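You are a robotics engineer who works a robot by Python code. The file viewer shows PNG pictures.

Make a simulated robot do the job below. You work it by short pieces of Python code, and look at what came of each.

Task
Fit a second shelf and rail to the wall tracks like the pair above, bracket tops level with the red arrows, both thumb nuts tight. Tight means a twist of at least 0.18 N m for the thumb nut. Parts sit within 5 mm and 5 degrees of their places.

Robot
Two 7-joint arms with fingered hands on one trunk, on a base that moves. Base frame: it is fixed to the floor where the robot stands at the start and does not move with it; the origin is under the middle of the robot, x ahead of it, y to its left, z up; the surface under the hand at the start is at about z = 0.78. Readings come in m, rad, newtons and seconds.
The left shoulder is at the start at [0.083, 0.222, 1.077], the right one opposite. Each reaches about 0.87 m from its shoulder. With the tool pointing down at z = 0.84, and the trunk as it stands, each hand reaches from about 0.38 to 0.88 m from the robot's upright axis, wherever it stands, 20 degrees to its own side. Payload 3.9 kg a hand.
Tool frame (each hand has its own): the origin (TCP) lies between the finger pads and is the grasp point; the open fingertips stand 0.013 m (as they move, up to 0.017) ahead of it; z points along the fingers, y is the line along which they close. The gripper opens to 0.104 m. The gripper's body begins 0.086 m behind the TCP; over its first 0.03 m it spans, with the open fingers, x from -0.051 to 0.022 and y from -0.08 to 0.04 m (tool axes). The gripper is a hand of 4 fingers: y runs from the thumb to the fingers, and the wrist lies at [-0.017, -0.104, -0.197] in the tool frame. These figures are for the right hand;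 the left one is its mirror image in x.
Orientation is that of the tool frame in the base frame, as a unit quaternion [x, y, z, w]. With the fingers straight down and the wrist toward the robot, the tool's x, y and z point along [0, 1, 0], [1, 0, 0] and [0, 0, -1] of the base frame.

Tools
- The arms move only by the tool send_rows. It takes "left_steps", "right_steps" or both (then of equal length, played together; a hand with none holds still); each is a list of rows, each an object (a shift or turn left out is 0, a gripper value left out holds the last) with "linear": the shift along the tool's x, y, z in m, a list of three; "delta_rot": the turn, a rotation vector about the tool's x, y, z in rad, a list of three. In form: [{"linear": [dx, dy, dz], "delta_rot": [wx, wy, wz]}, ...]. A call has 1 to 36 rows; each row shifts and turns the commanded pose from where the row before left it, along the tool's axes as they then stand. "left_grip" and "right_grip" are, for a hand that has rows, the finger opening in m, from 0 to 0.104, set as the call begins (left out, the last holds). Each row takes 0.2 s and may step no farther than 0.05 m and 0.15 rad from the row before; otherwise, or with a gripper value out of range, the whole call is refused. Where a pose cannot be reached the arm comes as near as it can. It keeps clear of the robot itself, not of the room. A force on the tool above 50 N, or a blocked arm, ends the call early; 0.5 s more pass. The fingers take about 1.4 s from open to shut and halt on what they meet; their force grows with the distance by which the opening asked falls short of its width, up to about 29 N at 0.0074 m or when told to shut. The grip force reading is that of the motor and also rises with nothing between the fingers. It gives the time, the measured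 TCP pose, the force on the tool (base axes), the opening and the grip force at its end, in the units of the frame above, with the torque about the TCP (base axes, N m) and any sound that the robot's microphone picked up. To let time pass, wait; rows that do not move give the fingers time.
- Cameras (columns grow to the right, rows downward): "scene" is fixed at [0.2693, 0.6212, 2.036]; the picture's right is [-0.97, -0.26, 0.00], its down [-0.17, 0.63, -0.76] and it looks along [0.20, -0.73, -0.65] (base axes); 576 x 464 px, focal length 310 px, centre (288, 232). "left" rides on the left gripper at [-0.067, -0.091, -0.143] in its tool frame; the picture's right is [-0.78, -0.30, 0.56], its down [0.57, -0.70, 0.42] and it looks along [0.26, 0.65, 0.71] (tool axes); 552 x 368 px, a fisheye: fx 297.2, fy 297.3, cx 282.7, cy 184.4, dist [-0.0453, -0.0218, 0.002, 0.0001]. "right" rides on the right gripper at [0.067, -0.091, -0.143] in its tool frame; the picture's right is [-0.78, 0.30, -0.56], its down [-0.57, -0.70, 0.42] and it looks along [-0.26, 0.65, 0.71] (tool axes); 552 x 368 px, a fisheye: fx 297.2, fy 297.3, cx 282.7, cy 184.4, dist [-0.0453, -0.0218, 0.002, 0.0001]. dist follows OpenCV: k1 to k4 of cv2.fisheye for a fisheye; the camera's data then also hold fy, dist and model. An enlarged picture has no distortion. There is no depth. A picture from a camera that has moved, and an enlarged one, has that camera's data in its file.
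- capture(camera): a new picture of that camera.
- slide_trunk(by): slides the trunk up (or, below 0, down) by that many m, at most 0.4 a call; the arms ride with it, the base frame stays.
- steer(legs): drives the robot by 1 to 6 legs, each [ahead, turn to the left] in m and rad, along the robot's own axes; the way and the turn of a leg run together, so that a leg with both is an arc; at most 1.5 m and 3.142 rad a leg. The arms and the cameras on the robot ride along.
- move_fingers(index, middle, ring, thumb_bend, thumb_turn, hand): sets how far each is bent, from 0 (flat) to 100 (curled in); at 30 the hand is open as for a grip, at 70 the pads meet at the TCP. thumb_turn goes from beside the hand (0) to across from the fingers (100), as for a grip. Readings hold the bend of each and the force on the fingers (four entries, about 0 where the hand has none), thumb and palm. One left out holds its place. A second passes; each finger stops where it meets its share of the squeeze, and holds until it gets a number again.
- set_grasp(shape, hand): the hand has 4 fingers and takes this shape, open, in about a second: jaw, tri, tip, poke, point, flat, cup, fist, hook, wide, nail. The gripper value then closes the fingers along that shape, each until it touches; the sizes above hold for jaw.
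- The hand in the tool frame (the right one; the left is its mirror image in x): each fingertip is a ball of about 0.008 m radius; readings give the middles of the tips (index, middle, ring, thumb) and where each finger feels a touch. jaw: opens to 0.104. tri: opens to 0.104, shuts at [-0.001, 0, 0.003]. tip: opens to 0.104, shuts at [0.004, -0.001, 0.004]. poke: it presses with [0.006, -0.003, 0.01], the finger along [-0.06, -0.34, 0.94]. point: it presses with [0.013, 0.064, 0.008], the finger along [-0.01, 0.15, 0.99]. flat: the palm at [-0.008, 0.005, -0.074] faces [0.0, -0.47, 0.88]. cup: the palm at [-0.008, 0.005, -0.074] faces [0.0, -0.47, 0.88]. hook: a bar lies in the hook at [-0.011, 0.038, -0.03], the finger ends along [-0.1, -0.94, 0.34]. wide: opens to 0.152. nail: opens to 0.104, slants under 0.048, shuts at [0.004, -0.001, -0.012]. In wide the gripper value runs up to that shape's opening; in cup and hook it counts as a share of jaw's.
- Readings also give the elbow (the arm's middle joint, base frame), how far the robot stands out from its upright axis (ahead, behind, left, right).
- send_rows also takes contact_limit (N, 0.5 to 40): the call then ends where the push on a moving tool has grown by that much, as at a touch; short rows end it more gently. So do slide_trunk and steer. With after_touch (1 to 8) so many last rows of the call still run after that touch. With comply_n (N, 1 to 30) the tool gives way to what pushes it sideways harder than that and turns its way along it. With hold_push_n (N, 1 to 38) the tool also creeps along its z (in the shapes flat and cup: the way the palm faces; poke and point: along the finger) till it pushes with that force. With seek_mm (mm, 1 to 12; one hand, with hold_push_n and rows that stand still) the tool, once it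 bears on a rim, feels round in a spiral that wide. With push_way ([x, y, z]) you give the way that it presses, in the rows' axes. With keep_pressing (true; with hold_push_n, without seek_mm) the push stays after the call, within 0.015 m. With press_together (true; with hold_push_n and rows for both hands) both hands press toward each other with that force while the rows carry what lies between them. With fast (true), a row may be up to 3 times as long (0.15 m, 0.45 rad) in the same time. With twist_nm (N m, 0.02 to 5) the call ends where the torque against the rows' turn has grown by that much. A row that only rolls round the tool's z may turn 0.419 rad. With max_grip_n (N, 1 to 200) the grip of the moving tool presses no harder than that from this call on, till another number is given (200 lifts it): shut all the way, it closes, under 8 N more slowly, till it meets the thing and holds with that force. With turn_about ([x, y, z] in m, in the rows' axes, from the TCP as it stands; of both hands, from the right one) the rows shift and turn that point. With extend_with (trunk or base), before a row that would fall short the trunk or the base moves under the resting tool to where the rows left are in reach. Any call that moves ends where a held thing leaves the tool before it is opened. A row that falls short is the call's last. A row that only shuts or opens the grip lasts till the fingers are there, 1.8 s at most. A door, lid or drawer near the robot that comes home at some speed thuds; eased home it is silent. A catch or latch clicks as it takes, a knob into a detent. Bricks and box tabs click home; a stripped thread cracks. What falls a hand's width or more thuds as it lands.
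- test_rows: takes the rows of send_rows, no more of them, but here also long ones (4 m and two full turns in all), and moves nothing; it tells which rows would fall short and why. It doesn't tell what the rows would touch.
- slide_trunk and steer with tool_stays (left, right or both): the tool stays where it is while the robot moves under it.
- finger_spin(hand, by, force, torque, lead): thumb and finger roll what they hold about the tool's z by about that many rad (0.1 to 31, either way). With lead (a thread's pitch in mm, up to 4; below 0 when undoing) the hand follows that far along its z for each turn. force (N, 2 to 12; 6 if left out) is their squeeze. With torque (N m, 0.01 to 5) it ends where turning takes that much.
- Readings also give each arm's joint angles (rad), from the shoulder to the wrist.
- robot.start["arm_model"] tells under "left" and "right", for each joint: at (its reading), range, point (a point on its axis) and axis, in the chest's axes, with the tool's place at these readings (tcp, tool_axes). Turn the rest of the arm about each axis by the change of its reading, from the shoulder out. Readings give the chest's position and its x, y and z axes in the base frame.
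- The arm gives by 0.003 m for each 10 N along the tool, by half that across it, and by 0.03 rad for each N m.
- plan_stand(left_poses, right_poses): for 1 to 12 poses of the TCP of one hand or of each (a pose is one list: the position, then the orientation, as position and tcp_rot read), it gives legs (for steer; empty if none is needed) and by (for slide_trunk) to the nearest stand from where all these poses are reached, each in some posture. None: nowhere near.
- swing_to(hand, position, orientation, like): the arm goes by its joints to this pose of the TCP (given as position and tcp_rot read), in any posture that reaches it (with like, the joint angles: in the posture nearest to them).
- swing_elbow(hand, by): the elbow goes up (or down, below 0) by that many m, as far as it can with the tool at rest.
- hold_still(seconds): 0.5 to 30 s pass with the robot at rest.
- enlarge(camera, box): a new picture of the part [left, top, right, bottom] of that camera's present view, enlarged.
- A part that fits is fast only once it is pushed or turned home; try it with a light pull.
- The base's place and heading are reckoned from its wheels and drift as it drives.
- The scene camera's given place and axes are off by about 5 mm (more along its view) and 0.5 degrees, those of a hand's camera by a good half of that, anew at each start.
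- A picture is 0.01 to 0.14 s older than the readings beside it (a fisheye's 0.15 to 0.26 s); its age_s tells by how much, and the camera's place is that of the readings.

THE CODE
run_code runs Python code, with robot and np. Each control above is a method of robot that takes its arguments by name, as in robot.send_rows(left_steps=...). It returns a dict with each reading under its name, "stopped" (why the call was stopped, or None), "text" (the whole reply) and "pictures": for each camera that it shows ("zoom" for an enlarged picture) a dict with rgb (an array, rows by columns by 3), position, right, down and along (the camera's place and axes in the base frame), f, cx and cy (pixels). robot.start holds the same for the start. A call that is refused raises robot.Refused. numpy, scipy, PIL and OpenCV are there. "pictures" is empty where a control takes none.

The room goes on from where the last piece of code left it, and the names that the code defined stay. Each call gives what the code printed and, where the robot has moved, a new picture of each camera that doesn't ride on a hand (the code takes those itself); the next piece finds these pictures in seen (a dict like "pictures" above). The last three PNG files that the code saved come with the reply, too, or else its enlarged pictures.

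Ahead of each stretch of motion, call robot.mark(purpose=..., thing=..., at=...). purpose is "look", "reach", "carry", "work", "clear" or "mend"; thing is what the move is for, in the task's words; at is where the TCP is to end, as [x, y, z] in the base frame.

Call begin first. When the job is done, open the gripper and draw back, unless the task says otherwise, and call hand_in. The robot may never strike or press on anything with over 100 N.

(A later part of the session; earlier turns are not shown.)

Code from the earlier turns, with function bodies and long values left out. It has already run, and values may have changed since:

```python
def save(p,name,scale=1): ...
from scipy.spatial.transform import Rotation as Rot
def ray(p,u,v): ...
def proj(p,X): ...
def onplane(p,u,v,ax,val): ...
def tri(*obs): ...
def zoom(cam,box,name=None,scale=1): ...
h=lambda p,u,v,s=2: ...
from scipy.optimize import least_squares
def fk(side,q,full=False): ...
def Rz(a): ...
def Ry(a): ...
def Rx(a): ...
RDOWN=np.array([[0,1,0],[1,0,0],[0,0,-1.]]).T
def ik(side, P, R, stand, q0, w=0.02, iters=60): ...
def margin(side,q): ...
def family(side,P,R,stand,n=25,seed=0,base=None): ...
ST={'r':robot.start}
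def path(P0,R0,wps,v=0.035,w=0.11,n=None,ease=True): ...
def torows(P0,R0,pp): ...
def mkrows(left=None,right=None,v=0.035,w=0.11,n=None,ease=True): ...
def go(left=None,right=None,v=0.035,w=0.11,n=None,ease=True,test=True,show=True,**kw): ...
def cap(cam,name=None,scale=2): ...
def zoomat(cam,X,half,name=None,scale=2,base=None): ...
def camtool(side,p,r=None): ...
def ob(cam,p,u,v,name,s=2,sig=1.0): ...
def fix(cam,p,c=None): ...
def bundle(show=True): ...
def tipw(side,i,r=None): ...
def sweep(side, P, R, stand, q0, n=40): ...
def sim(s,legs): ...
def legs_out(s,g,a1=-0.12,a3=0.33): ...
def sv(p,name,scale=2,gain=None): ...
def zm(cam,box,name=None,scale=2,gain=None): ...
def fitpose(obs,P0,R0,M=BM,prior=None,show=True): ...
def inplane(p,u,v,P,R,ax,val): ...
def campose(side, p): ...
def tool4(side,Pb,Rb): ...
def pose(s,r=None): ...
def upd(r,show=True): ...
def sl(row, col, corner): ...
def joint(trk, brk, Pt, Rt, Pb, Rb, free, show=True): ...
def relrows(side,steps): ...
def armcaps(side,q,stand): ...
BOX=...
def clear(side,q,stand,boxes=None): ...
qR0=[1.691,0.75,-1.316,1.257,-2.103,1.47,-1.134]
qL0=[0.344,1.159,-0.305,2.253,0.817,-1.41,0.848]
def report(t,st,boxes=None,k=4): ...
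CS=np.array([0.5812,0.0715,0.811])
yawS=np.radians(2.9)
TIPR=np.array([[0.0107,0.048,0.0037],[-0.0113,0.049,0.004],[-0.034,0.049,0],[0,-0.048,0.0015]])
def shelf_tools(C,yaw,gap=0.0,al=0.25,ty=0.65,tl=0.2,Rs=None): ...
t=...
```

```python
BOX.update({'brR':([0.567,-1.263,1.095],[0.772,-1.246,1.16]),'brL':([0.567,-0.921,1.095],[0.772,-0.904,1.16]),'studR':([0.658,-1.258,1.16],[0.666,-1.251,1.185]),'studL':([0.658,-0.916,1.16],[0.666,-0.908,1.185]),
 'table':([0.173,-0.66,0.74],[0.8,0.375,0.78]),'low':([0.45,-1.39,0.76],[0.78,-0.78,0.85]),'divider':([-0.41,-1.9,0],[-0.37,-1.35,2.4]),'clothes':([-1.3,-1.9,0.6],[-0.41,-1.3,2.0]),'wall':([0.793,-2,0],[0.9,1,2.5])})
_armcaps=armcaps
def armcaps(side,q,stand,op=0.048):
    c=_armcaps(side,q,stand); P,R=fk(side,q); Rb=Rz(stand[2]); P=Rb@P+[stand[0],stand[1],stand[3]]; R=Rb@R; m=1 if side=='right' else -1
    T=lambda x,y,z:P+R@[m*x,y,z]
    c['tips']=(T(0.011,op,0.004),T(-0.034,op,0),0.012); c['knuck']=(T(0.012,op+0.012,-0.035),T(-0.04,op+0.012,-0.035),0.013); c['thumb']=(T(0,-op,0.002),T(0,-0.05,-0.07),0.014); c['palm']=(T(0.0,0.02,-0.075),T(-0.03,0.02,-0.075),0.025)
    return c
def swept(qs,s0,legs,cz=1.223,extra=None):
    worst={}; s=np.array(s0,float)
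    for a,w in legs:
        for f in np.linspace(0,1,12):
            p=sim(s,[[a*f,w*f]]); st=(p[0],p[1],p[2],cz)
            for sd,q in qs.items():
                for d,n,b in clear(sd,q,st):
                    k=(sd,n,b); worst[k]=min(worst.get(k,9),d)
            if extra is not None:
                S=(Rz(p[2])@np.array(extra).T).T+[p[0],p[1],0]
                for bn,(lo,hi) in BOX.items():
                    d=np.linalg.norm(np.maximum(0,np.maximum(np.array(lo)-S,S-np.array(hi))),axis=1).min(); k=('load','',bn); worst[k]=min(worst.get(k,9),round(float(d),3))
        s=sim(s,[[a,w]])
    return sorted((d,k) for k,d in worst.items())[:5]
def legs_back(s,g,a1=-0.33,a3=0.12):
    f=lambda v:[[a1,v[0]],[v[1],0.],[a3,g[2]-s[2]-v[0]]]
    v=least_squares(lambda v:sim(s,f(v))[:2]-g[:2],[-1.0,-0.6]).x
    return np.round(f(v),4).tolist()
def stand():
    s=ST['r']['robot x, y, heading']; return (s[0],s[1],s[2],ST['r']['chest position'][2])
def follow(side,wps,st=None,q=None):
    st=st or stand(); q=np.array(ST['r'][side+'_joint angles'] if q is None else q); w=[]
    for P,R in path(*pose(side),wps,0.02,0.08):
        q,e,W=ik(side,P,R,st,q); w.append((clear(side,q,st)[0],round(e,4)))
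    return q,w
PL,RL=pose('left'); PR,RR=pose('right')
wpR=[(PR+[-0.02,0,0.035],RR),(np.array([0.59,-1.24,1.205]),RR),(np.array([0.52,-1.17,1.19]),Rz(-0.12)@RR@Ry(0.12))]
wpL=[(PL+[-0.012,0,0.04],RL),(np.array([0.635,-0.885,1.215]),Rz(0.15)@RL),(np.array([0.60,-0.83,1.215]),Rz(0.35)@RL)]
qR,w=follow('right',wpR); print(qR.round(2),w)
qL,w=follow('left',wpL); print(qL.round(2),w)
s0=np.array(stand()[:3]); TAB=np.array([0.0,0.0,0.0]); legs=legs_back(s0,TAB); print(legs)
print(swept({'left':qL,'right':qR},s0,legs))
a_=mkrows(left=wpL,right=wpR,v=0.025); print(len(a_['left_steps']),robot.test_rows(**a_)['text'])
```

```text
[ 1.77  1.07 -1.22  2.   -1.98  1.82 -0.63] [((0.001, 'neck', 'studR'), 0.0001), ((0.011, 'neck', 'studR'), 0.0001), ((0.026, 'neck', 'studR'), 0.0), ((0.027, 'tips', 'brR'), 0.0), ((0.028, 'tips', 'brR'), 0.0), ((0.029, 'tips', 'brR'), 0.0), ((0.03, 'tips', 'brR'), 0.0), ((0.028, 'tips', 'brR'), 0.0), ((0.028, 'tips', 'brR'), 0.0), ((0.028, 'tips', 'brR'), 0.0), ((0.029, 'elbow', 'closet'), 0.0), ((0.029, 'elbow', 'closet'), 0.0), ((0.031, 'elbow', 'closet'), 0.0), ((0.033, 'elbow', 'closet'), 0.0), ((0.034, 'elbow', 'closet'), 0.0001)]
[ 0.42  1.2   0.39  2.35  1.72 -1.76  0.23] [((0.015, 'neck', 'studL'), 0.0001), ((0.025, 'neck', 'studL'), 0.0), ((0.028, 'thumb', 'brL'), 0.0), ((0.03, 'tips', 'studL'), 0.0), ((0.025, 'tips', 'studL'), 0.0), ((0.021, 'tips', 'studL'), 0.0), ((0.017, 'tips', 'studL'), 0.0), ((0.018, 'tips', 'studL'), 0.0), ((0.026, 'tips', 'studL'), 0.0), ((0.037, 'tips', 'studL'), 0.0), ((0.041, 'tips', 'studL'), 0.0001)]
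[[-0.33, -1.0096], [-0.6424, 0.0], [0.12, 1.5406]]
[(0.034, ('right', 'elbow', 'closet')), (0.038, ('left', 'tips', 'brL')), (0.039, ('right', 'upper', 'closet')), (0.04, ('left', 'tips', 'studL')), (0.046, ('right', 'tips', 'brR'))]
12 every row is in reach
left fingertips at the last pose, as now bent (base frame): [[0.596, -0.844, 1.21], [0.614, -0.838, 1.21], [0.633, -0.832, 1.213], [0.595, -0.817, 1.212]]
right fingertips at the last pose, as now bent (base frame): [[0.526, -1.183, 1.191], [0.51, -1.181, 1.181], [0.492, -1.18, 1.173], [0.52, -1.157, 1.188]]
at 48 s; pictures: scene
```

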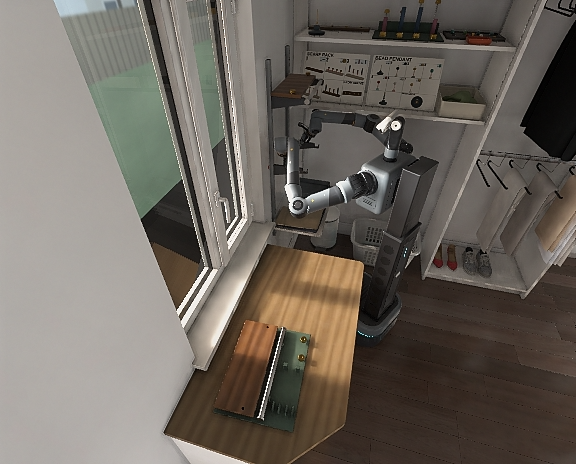

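```python
wpR=[(PR+[-0.015,0,0.035],RR),(np.array([0.615,-1.235,1.208]),RR),(np.array([0.545,-1.14,1.205]),Rz(-0.05)@RR@Ry(0.1))]
qR,w=follow('right',wpR); print(min(w[3:])); print(swept({'left':qL,'right':qR},s0,legs))
a_=mkrows(left=wpL,right=wpR,v=0.025)
a_={k:[{}]*3+v for k,v in a_.items()}
t=robot.test_rows(**a_); print(t['text'][:40])
robot.mark(purpose='clear',thing='bracket',at=wpR[-1][0].tolist())
r=upd(robot.send_rows(**a_,left_grip=0.08,right_grip=0.08))
print(r['left_fingertips'],r['right_fingertips'])
print(swept({s:r[s+'_joint angles'] for s in ('left','right')},s0,legs))
L8=cap('left'); sv(L8,'a.png'); R8=cap('right'); sv(R8,'b.png'); wS2=zm('scene',[255,120,345,200],'c.png')
```

```text
((0.02, 'tips', 'brR'), 0.0)
[(0.038, ('left', 'tips', 'brL')), (0.04, ('left', 'tips', 'studL')), (0.051, ('right', 'elbow', 'closet')), (0.056, ('right', 'upper', 'closet')), (0.059, ('left', 'knuck', 'studL'))]
every row is in reach
left fingertips at
stopped: None | clock 53.2 | base [0.1027, -0.8386, -0.533] chest [0.1037, -0.839, 1.2235]
  left [0.6007, -0.8295, 1.2138] [0.988, 0.154, 0.015, -0.011] F [0.3, 0.1, -0.1] T [-0.01, 0.01, -0.03] open 0.0799 gf 0.1 ff [0.1, 0.0, 0.0, 0.0, 0.1, 0.0]
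     q [0.377, 1.236, 0.414, 2.363, 1.745, -1.723, 0.216] elbow [0.4967, -0.4982, 1.162]
  right [0.543, -1.1407, 1.2061] [0.961, 0.001, 0.275, -0.003] F [0.7, 0.7, 0.1] T [-0.02, 0.0, -0.01] open 0.0799 gf 0.0 ff [0.0, 0.0, 0.1, 0.1, 0.0, 0.1]
     q [1.806, 0.97, -1.204, 1.918, -1.96, 1.81, -0.691] elbow [0.2072, -1.2982, 1.3609]
  extra: ["left joints allow a turn about the tool's z of: [1.745, -2.618]", "right joints allow a turn about the tool's z of: [4.189, -1.745]"]
[[-0.0109, 0.0473, 0.0044], [0.0116, 0.0476, 0.0033], [0.0344, 0.0478, 0.0001], [-0.0002, -0.049, 0.0028]] [[0.0113, 0.0484, 0.0038], [-0.0109, 0.0475, 0.0044], [-0.034, 0.0482, 0.0009], [0.0001, -0.0489, 0.0026]]
[(0.037, ('left', 'tips', 'brL')), (0.041, ('left', 'tips', 'studL')), (0.049, ('right', 'elbow', 'closet')), (0.054, ('right', 'upper', 'closet')), (0.059, ('left', 'knuck', 'studL'))]
at 53 s; pictures: scene, a.png, b.png, c.png
```

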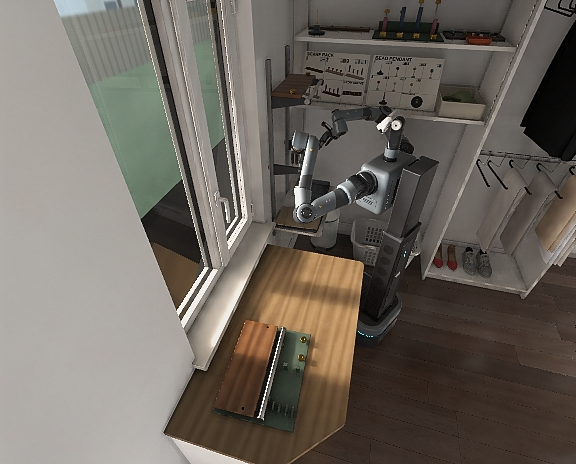

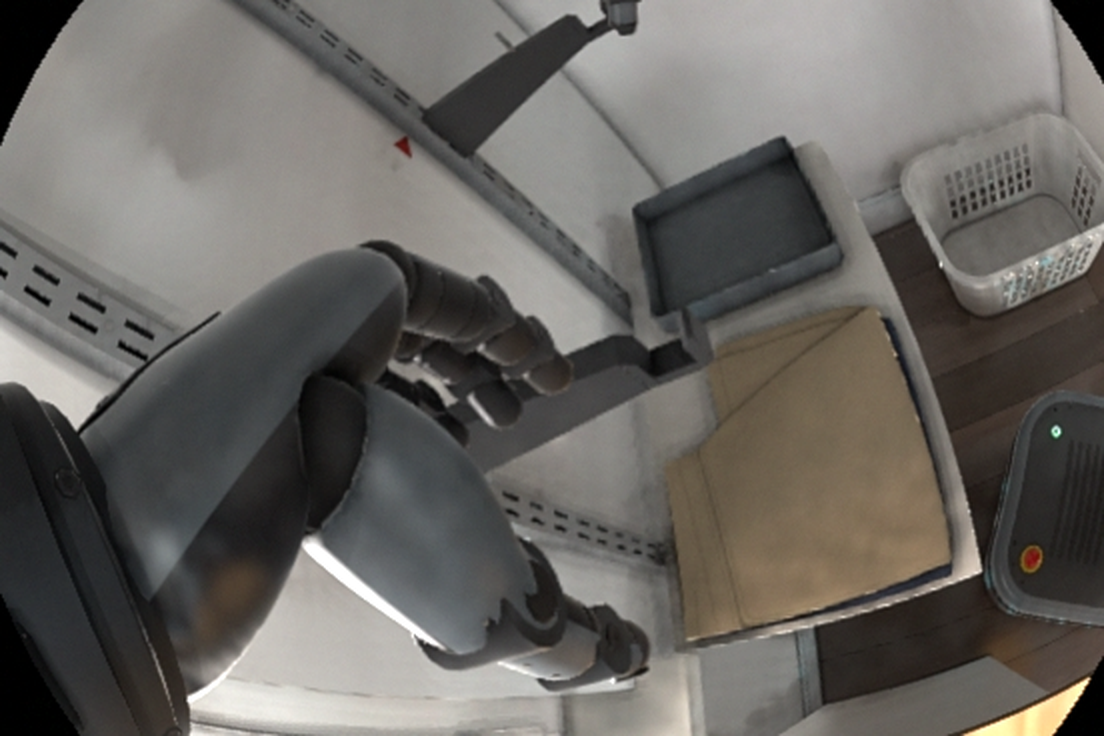

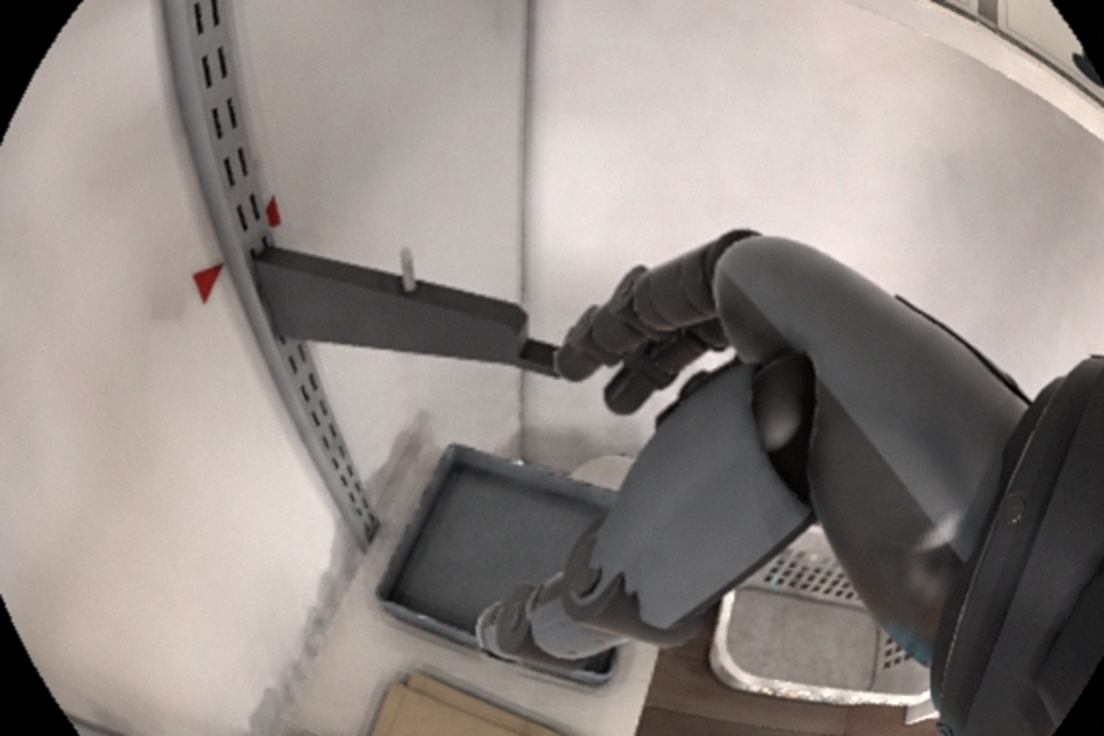

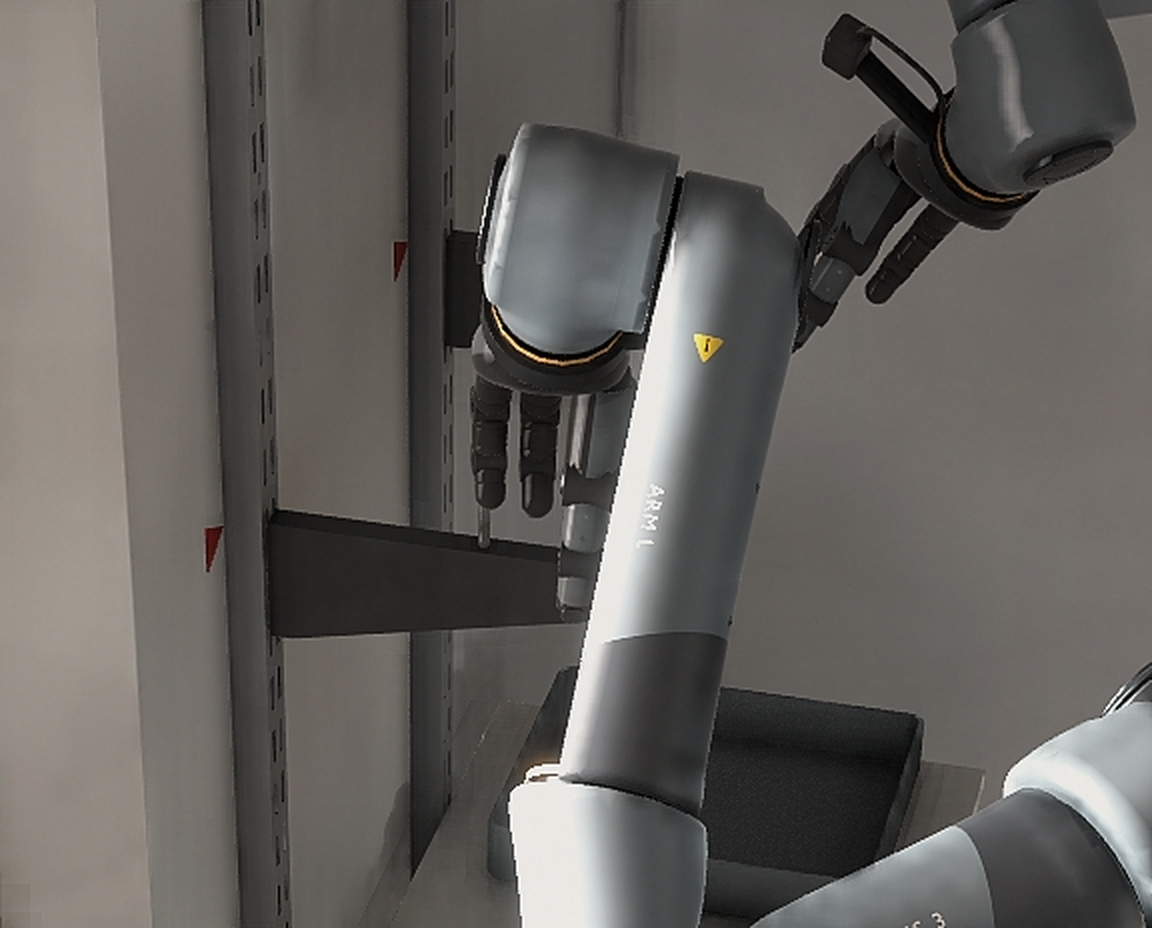

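```python
e=fix('left',L8); print('panel foot',onplane(*h(e,987,657),2,0.0),'base corner',onplane(*h(e,995,600),2,0.2))
robot.mark(purpose='reach',thing='shelf',at=[0.53,-0.04,1.2])
r=upd(robot.steer(legs=legs))
L9=cap('left'); sv(L9,'a.png'); R9=cap('right'); sv(R9,'b.png')
```

```text
panel foot [ 0.3801 -0.6474  0.    ] base corner [ 0.368  -0.7702  0.2   ]
stopped: None | clock 63.3 | base [0.0109, 0.0086, -0.013] chest [0.0126, 0.01, 1.2223]
  left [0.4349, 0.2659, 1.214] [0.913, 0.407, 0.011, -0.015] F [0.6, 0.0, -0.4] T [0.04, -0.04, 0.0] open 0.0799 gf 0.1 ff [0.1, 0.0, 0.0, 0.0, 0.1, 0.0]
     q [0.374, 1.237, 0.415, 2.365, 1.744, -1.724, 0.225] elbow [0.1784, 0.503, 1.1624]
  right [0.5407, -0.0326, 1.2039] [0.929, 0.247, 0.265, -0.072] F [-0.6, 1.8, -0.3] T [0.0, -0.01, 0.02] open 0.0799 gf 0.0 ff [0.1, 0.0, 0.0, 0.1, 0.0, 0.1]
     q [1.808, 0.967, -1.206, 1.918, -1.962, 1.815, -0.688] elbow [0.3354, -0.3398, 1.3592]
at 63 s; pictures: scene, a.png, b.png
```

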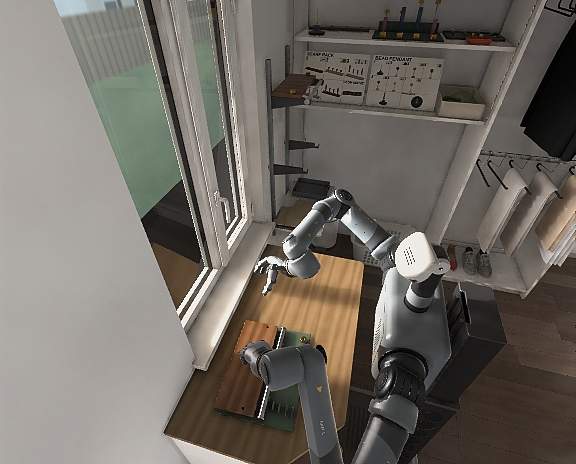

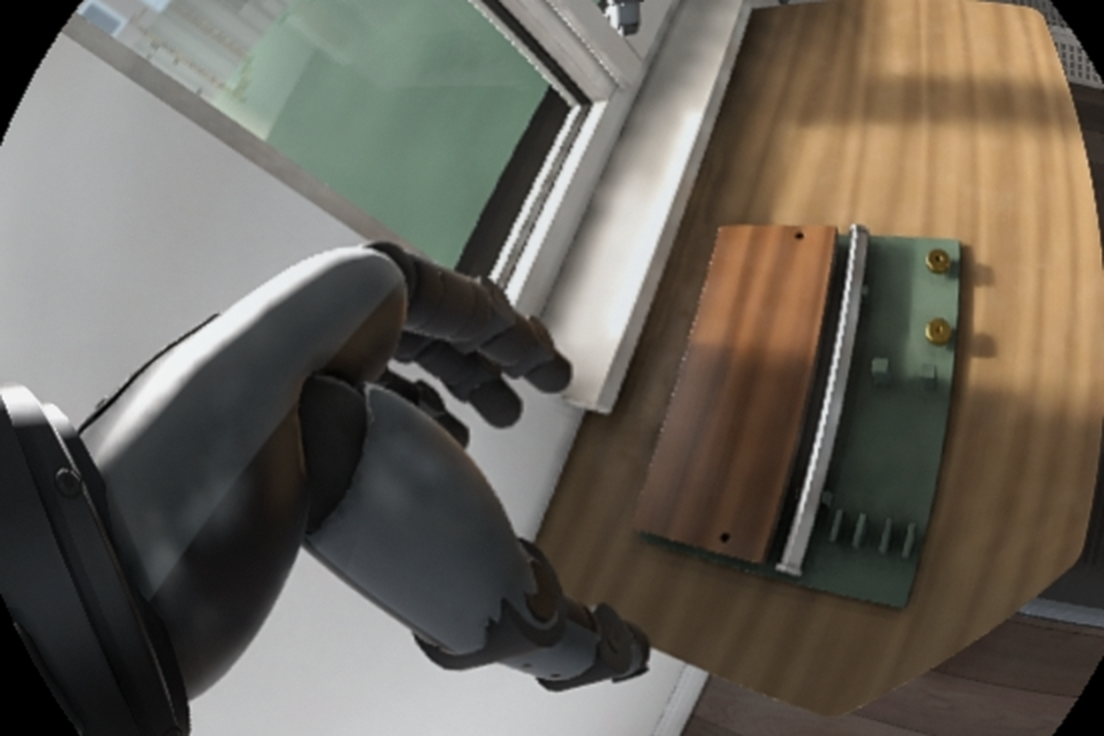

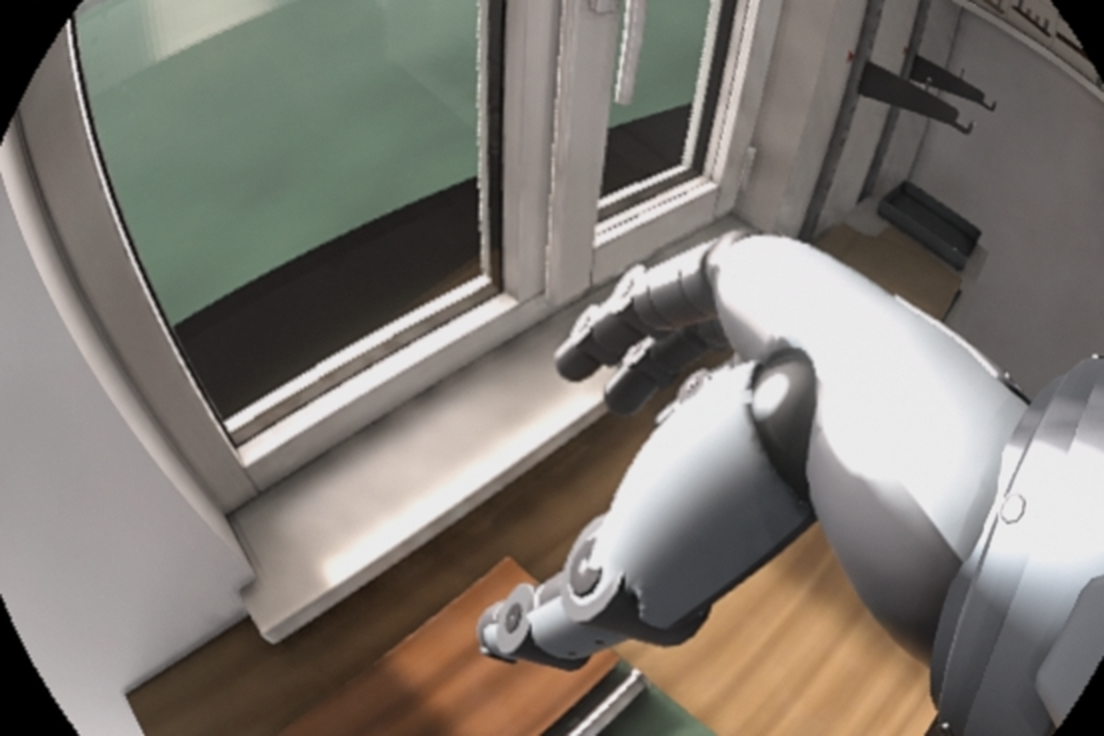

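```python
sL1=zm('left',[345,95,490,185],'a.png'); sL2=zm('left',[305,230,425,310],'b.png'); sR1=zm('right',[235,265,335,360],'c.png')
```

```text
at 63 s; pictures: a.png, b.png, c.png
```

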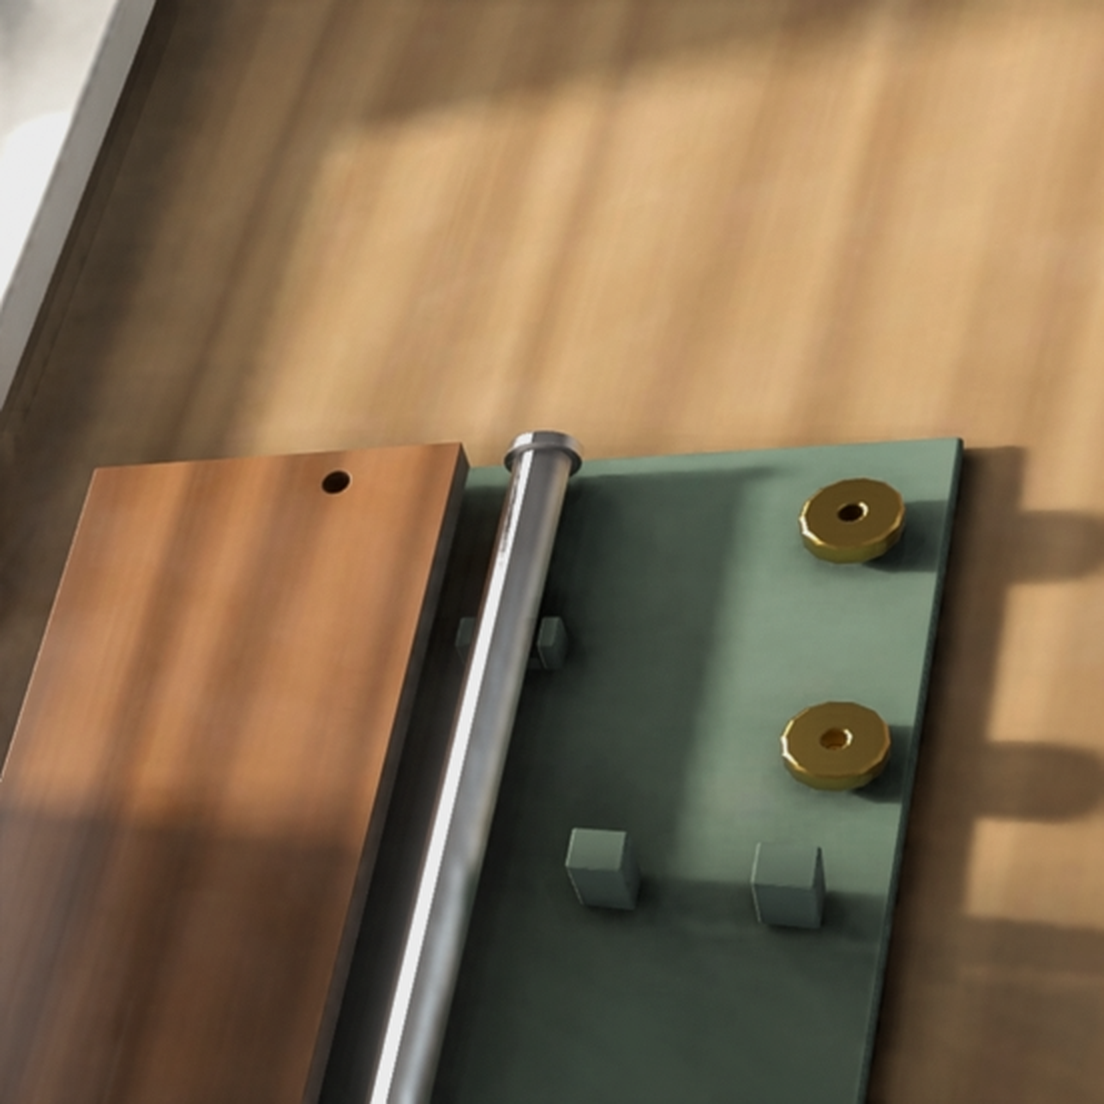

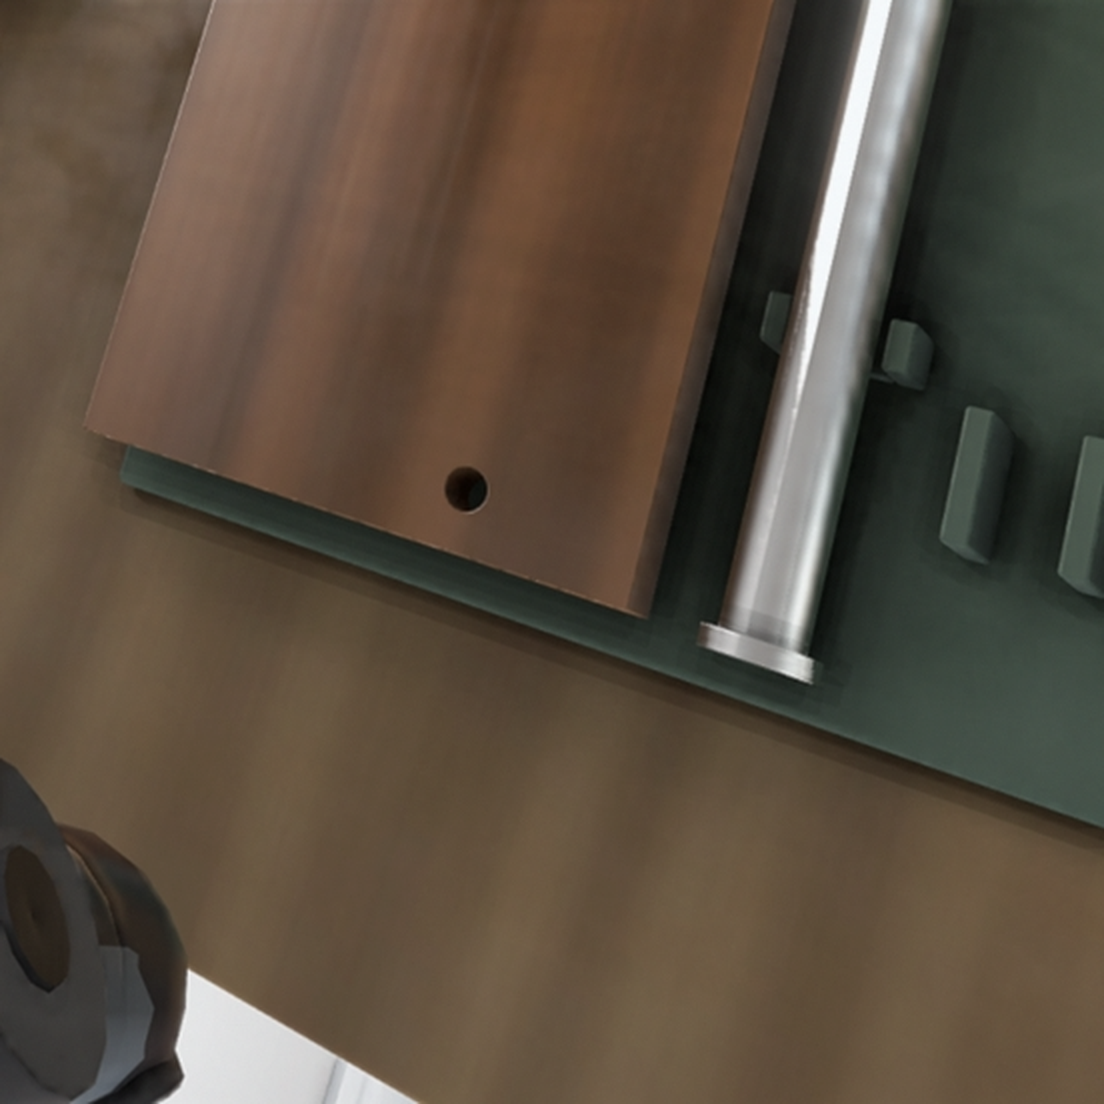

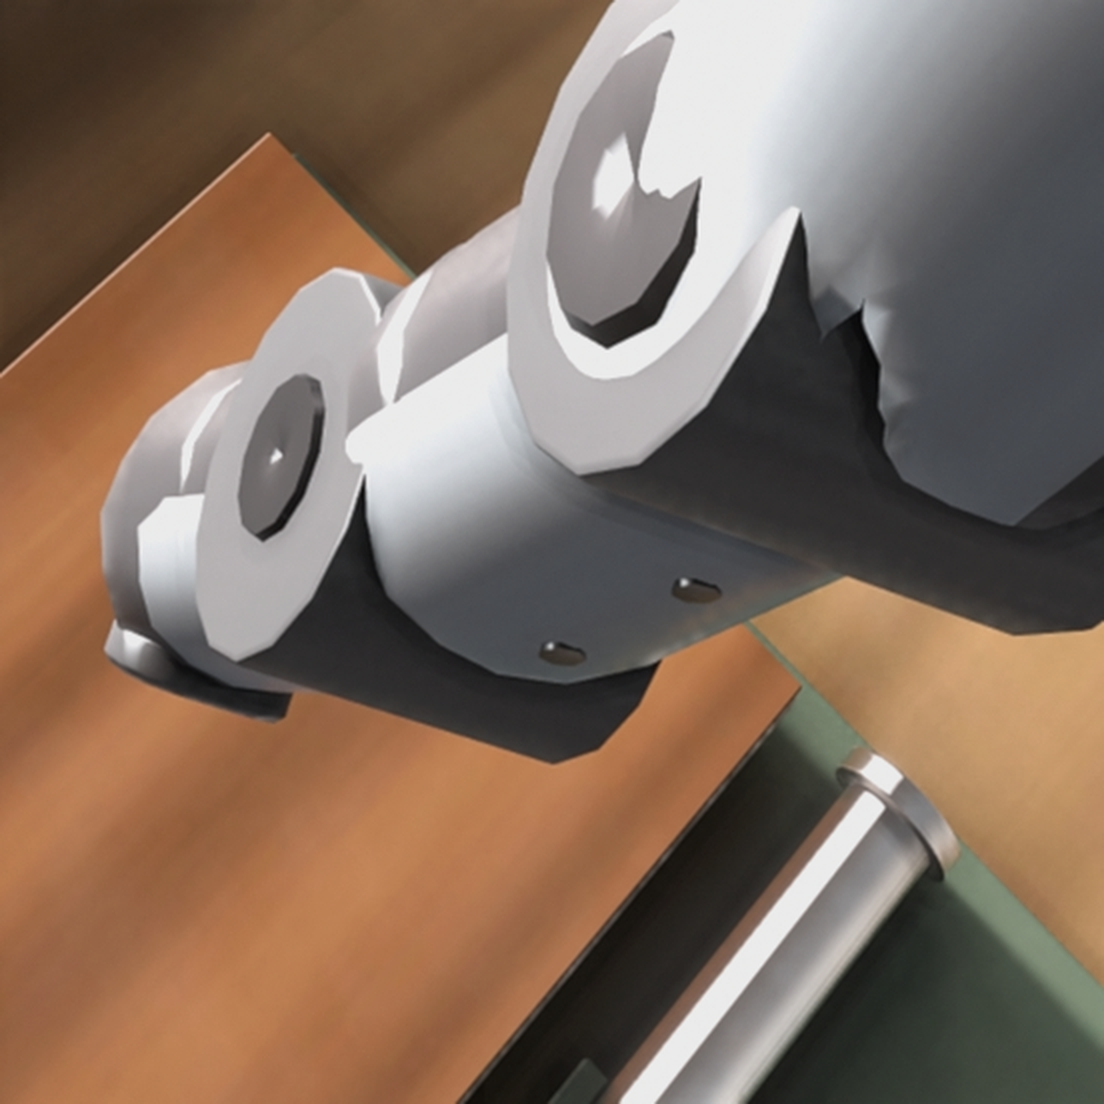

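```python
SM={'BL':[.075,.185,.008],'BR':[.075,-.185,.008],'FL':[-.075,.185,.008],'FR':[-.075,-.185,.008],'hL':[-.0325,.17,.008],'hR':[-.0325,-.17,.008]}
for k in ('BL','BR','FL','FR'): SM[k+'b']=SM[k][:2]+[-.008]
a=fix('left',sL1); b=fix('left',sL2); c=fix('right',sR1)
obs=[(*h(a,94,469),'BR'),(*h(a,462,442),'FR'),(*h(a,336,482),'hR'),(*h(b,84,429),'BL'),(*h(b,631,613),'FL'),(*h(b,466,489),'hL'),(*h(c,269,132),'BR'),(*h(c,801,686),'FR')]
CS,RS=fitpose(obs,np.array([0.5812,0.0715,0.811]),Rz(yawS),M=SM,prior=[1,1,0.002,0.004,0.004,1]); print(CS,Rot.from_matrix(RS).as_rotvec())
yawS=Rot.from_matrix(RS).as_rotvec()[2]
print('nuts',onplane(*h(a,835,738),2,0.8044),onplane(*h(a,851,512),2,0.8044))
TY=0.62
t=shelf_tools(CS+[0,0,0.05],yawS,gap=0.012,ty=TY)
a_=mkrows(left=[t['left']],right=[t['right']],v=0.033); tt=robot.test_rows(**a_); print(len(a_['left_steps']),tt['text'])
for s in ('left','right'):
    q,w=follow(s,[t[s]]); print(s,q.round(2),min(w),max(x[1] for x in w))
```

```text
res mm [0.41 0.25 0.54 0.43 0.73 0.82 1.14 0.09] sd [0.0002 0.0002 0.0005 0.0023 0.0025 0.0011]
[0.5844 0.0753 0.8112] [-0.0069  0.0003  0.0464]
nuts [ 0.3859 -0.0075  0.8044] [ 0.3954 -0.0908  0.8044]
15 every row is in reach
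left fingertips at the last pose, as now bent (base frame): [[0.623, 0.282, 0.86], [0.62, 0.303, 0.856], [0.616, 0.326, 0.855], [0.526, 0.278, 0.859]]
right fingertips at the last pose, as now bent (base frame): [[0.62, -0.129, 0.877], [0.602, -0.129, 0.865], [0.581, -0.129, 0.854], [0.597, -0.036, 0.895]]
left [ 0.06  0.79 -0.32  1.97  0.47 -1.08  0.82] ((0.063, 'tips', 'table'), 0.0) 0.0001
right [ 1.29  0.75 -1.49  1.66 -2.38  1.46 -0.12] ((0.061, 'tips', 'table'), 0.0) 0.0002
at 63 s; pictures: scene
```

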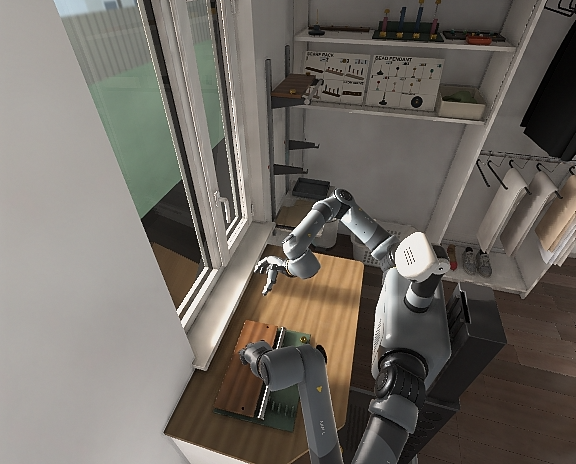

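```python
t=shelf_tools(CS+[0,0,0.035],yawS,gap=0.010,ty=TY)
robot.mark(purpose='reach',thing='shelf',at=t['right'][0].tolist())
r=go(left=[t['left']],right=[t['right']],v=0.033)
L10=cap('left'); sv(L10,'a.png'); R10=cap('right'); sv(R10,'b.png'); sS1=zm('scene',[205,280,325,430],'c.png')
```

```text
stopped: None | clock 66.7 | base [0.0109, 0.0086, -0.013] chest [0.0126, 0.0105, 1.2223]
  left [0.5753, 0.2827, 0.8458] [0.645, 0.758, -0.064, 0.076] F [0.3, -0.5, -0.2] T [0.0, -0.03, -0.01] open 0.0799 gf 0.2 ff [0.0, 0.0, 0.0, 0.0, 0.1, 0.0]
     q [0.054, 0.759, -0.344, 1.937, 0.428, -1.052, 0.822] elbow [0.1298, 0.4249, 1.0073]
  right [0.602, -0.0828, 0.8714] [0.945, 0.025, 0.295, -0.138] F [0.7, -0.5, -0.1] T [0.01, 0.01, -0.01] open 0.0799 gf 0.0 ff [0.0, 0.1, 0.0, 0.0, 0.0, 0.0]
     q [1.267, 0.737, -1.499, 1.634, -2.407, 1.442, -0.108] elbow [0.3579, -0.3266, 1.1902]
  extra: ["left joints allow a turn about the tool's z of: [3.665, -3.142]", "right joints allow a turn about the tool's z of: [6.283, -1.222]"]
at 67 s; pictures: scene, a.png, b.png, c.png
```

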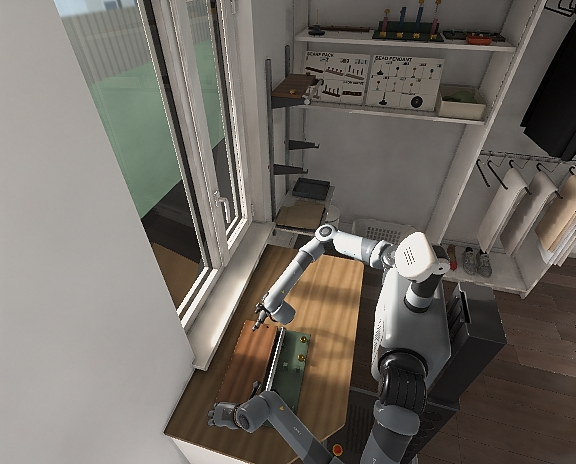

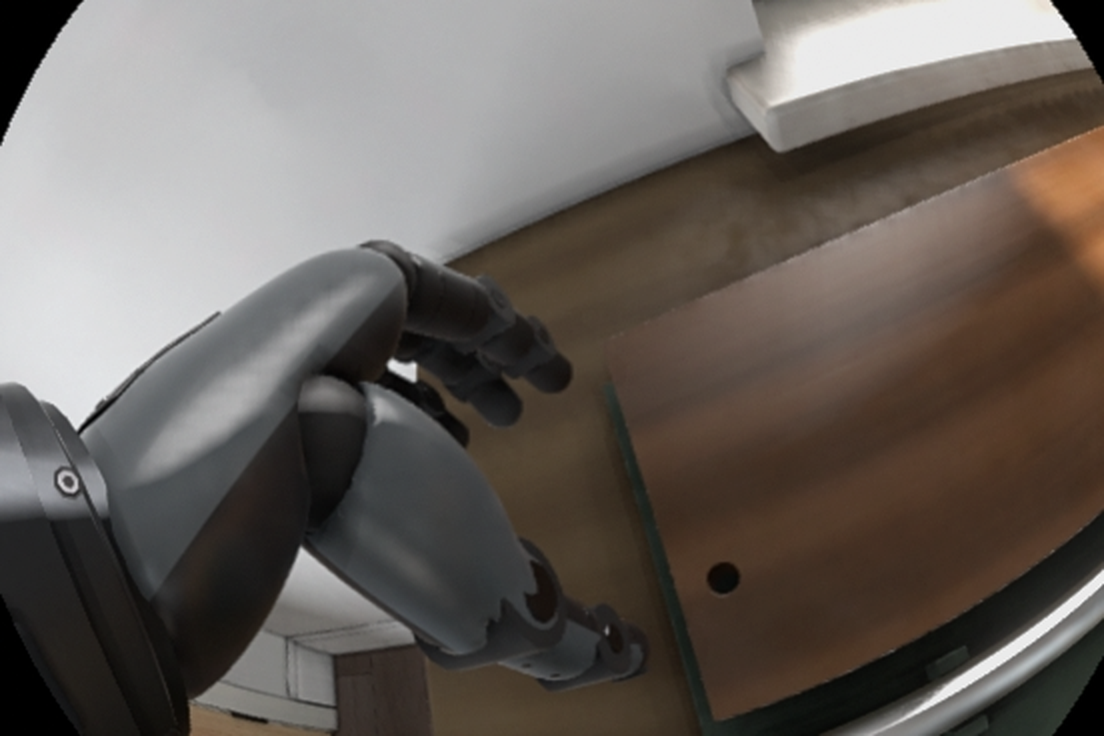

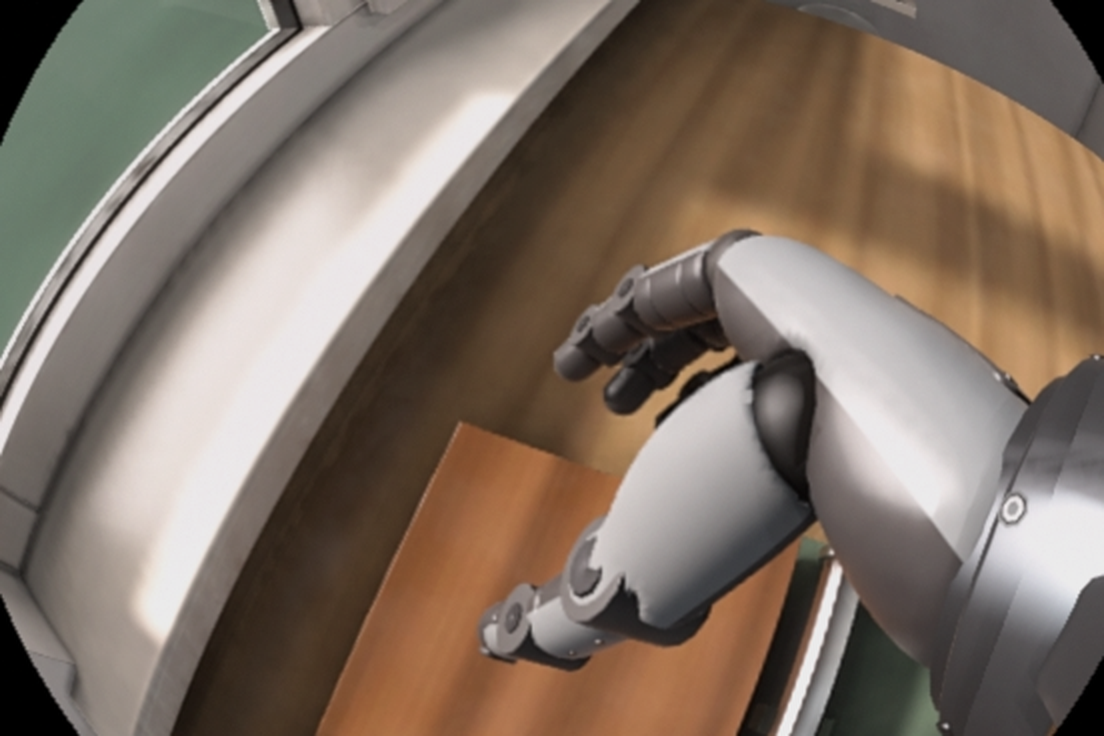

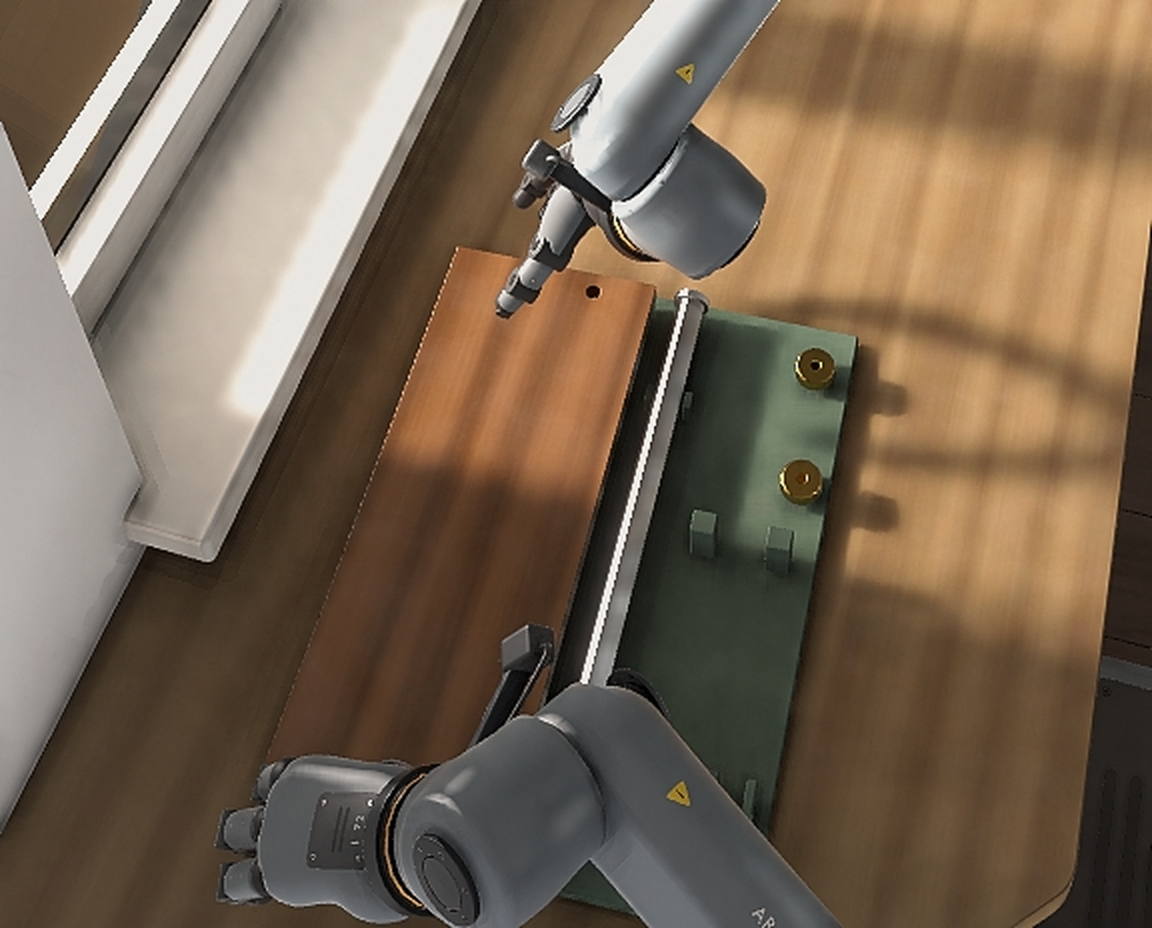

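```python
sL3=zm('left',[235,145,335,245],'a.png'); sL4=zm('left',[270,270,380,368],'b.png'); sR2=zm('right',[215,150,345,250],'c.png')
for nm,p,s in (('L',sL3,'left'),('L',sL4,'left'),('R',sR2,'right')):
    q=fix(s,p); P,R=campose(s,p)
    for i in range(4):
        X=P+R@np.array(ST['r'][s+'_fingertips'][i]); print(nm,i,(proj(q,X)*2).round(0),(0.008/np.linalg.norm(X-q['position'])*q['f']*2).round(0))
```

```text
L 0 [448. 422.] 125.0
L 1 [172. 607.] 121.0
L 2 [-115.  775.] 117.0
L 3 [ 838. 2042.] 159.0
L 0 [  79. -696.] 90.0
L 1 [-120. -562.] 88.0
L 2 [-328. -440.] 84.0
L 3 [361. 477.] 115.0
R 0 [612. 396.] 93.0
R 1 [799. 549.] 90.0
R 2 [1016.  670.] 86.0
R 3 [ 318. 1596.] 117.0
at 67 s; pictures: a.png, b.png, c.png
```

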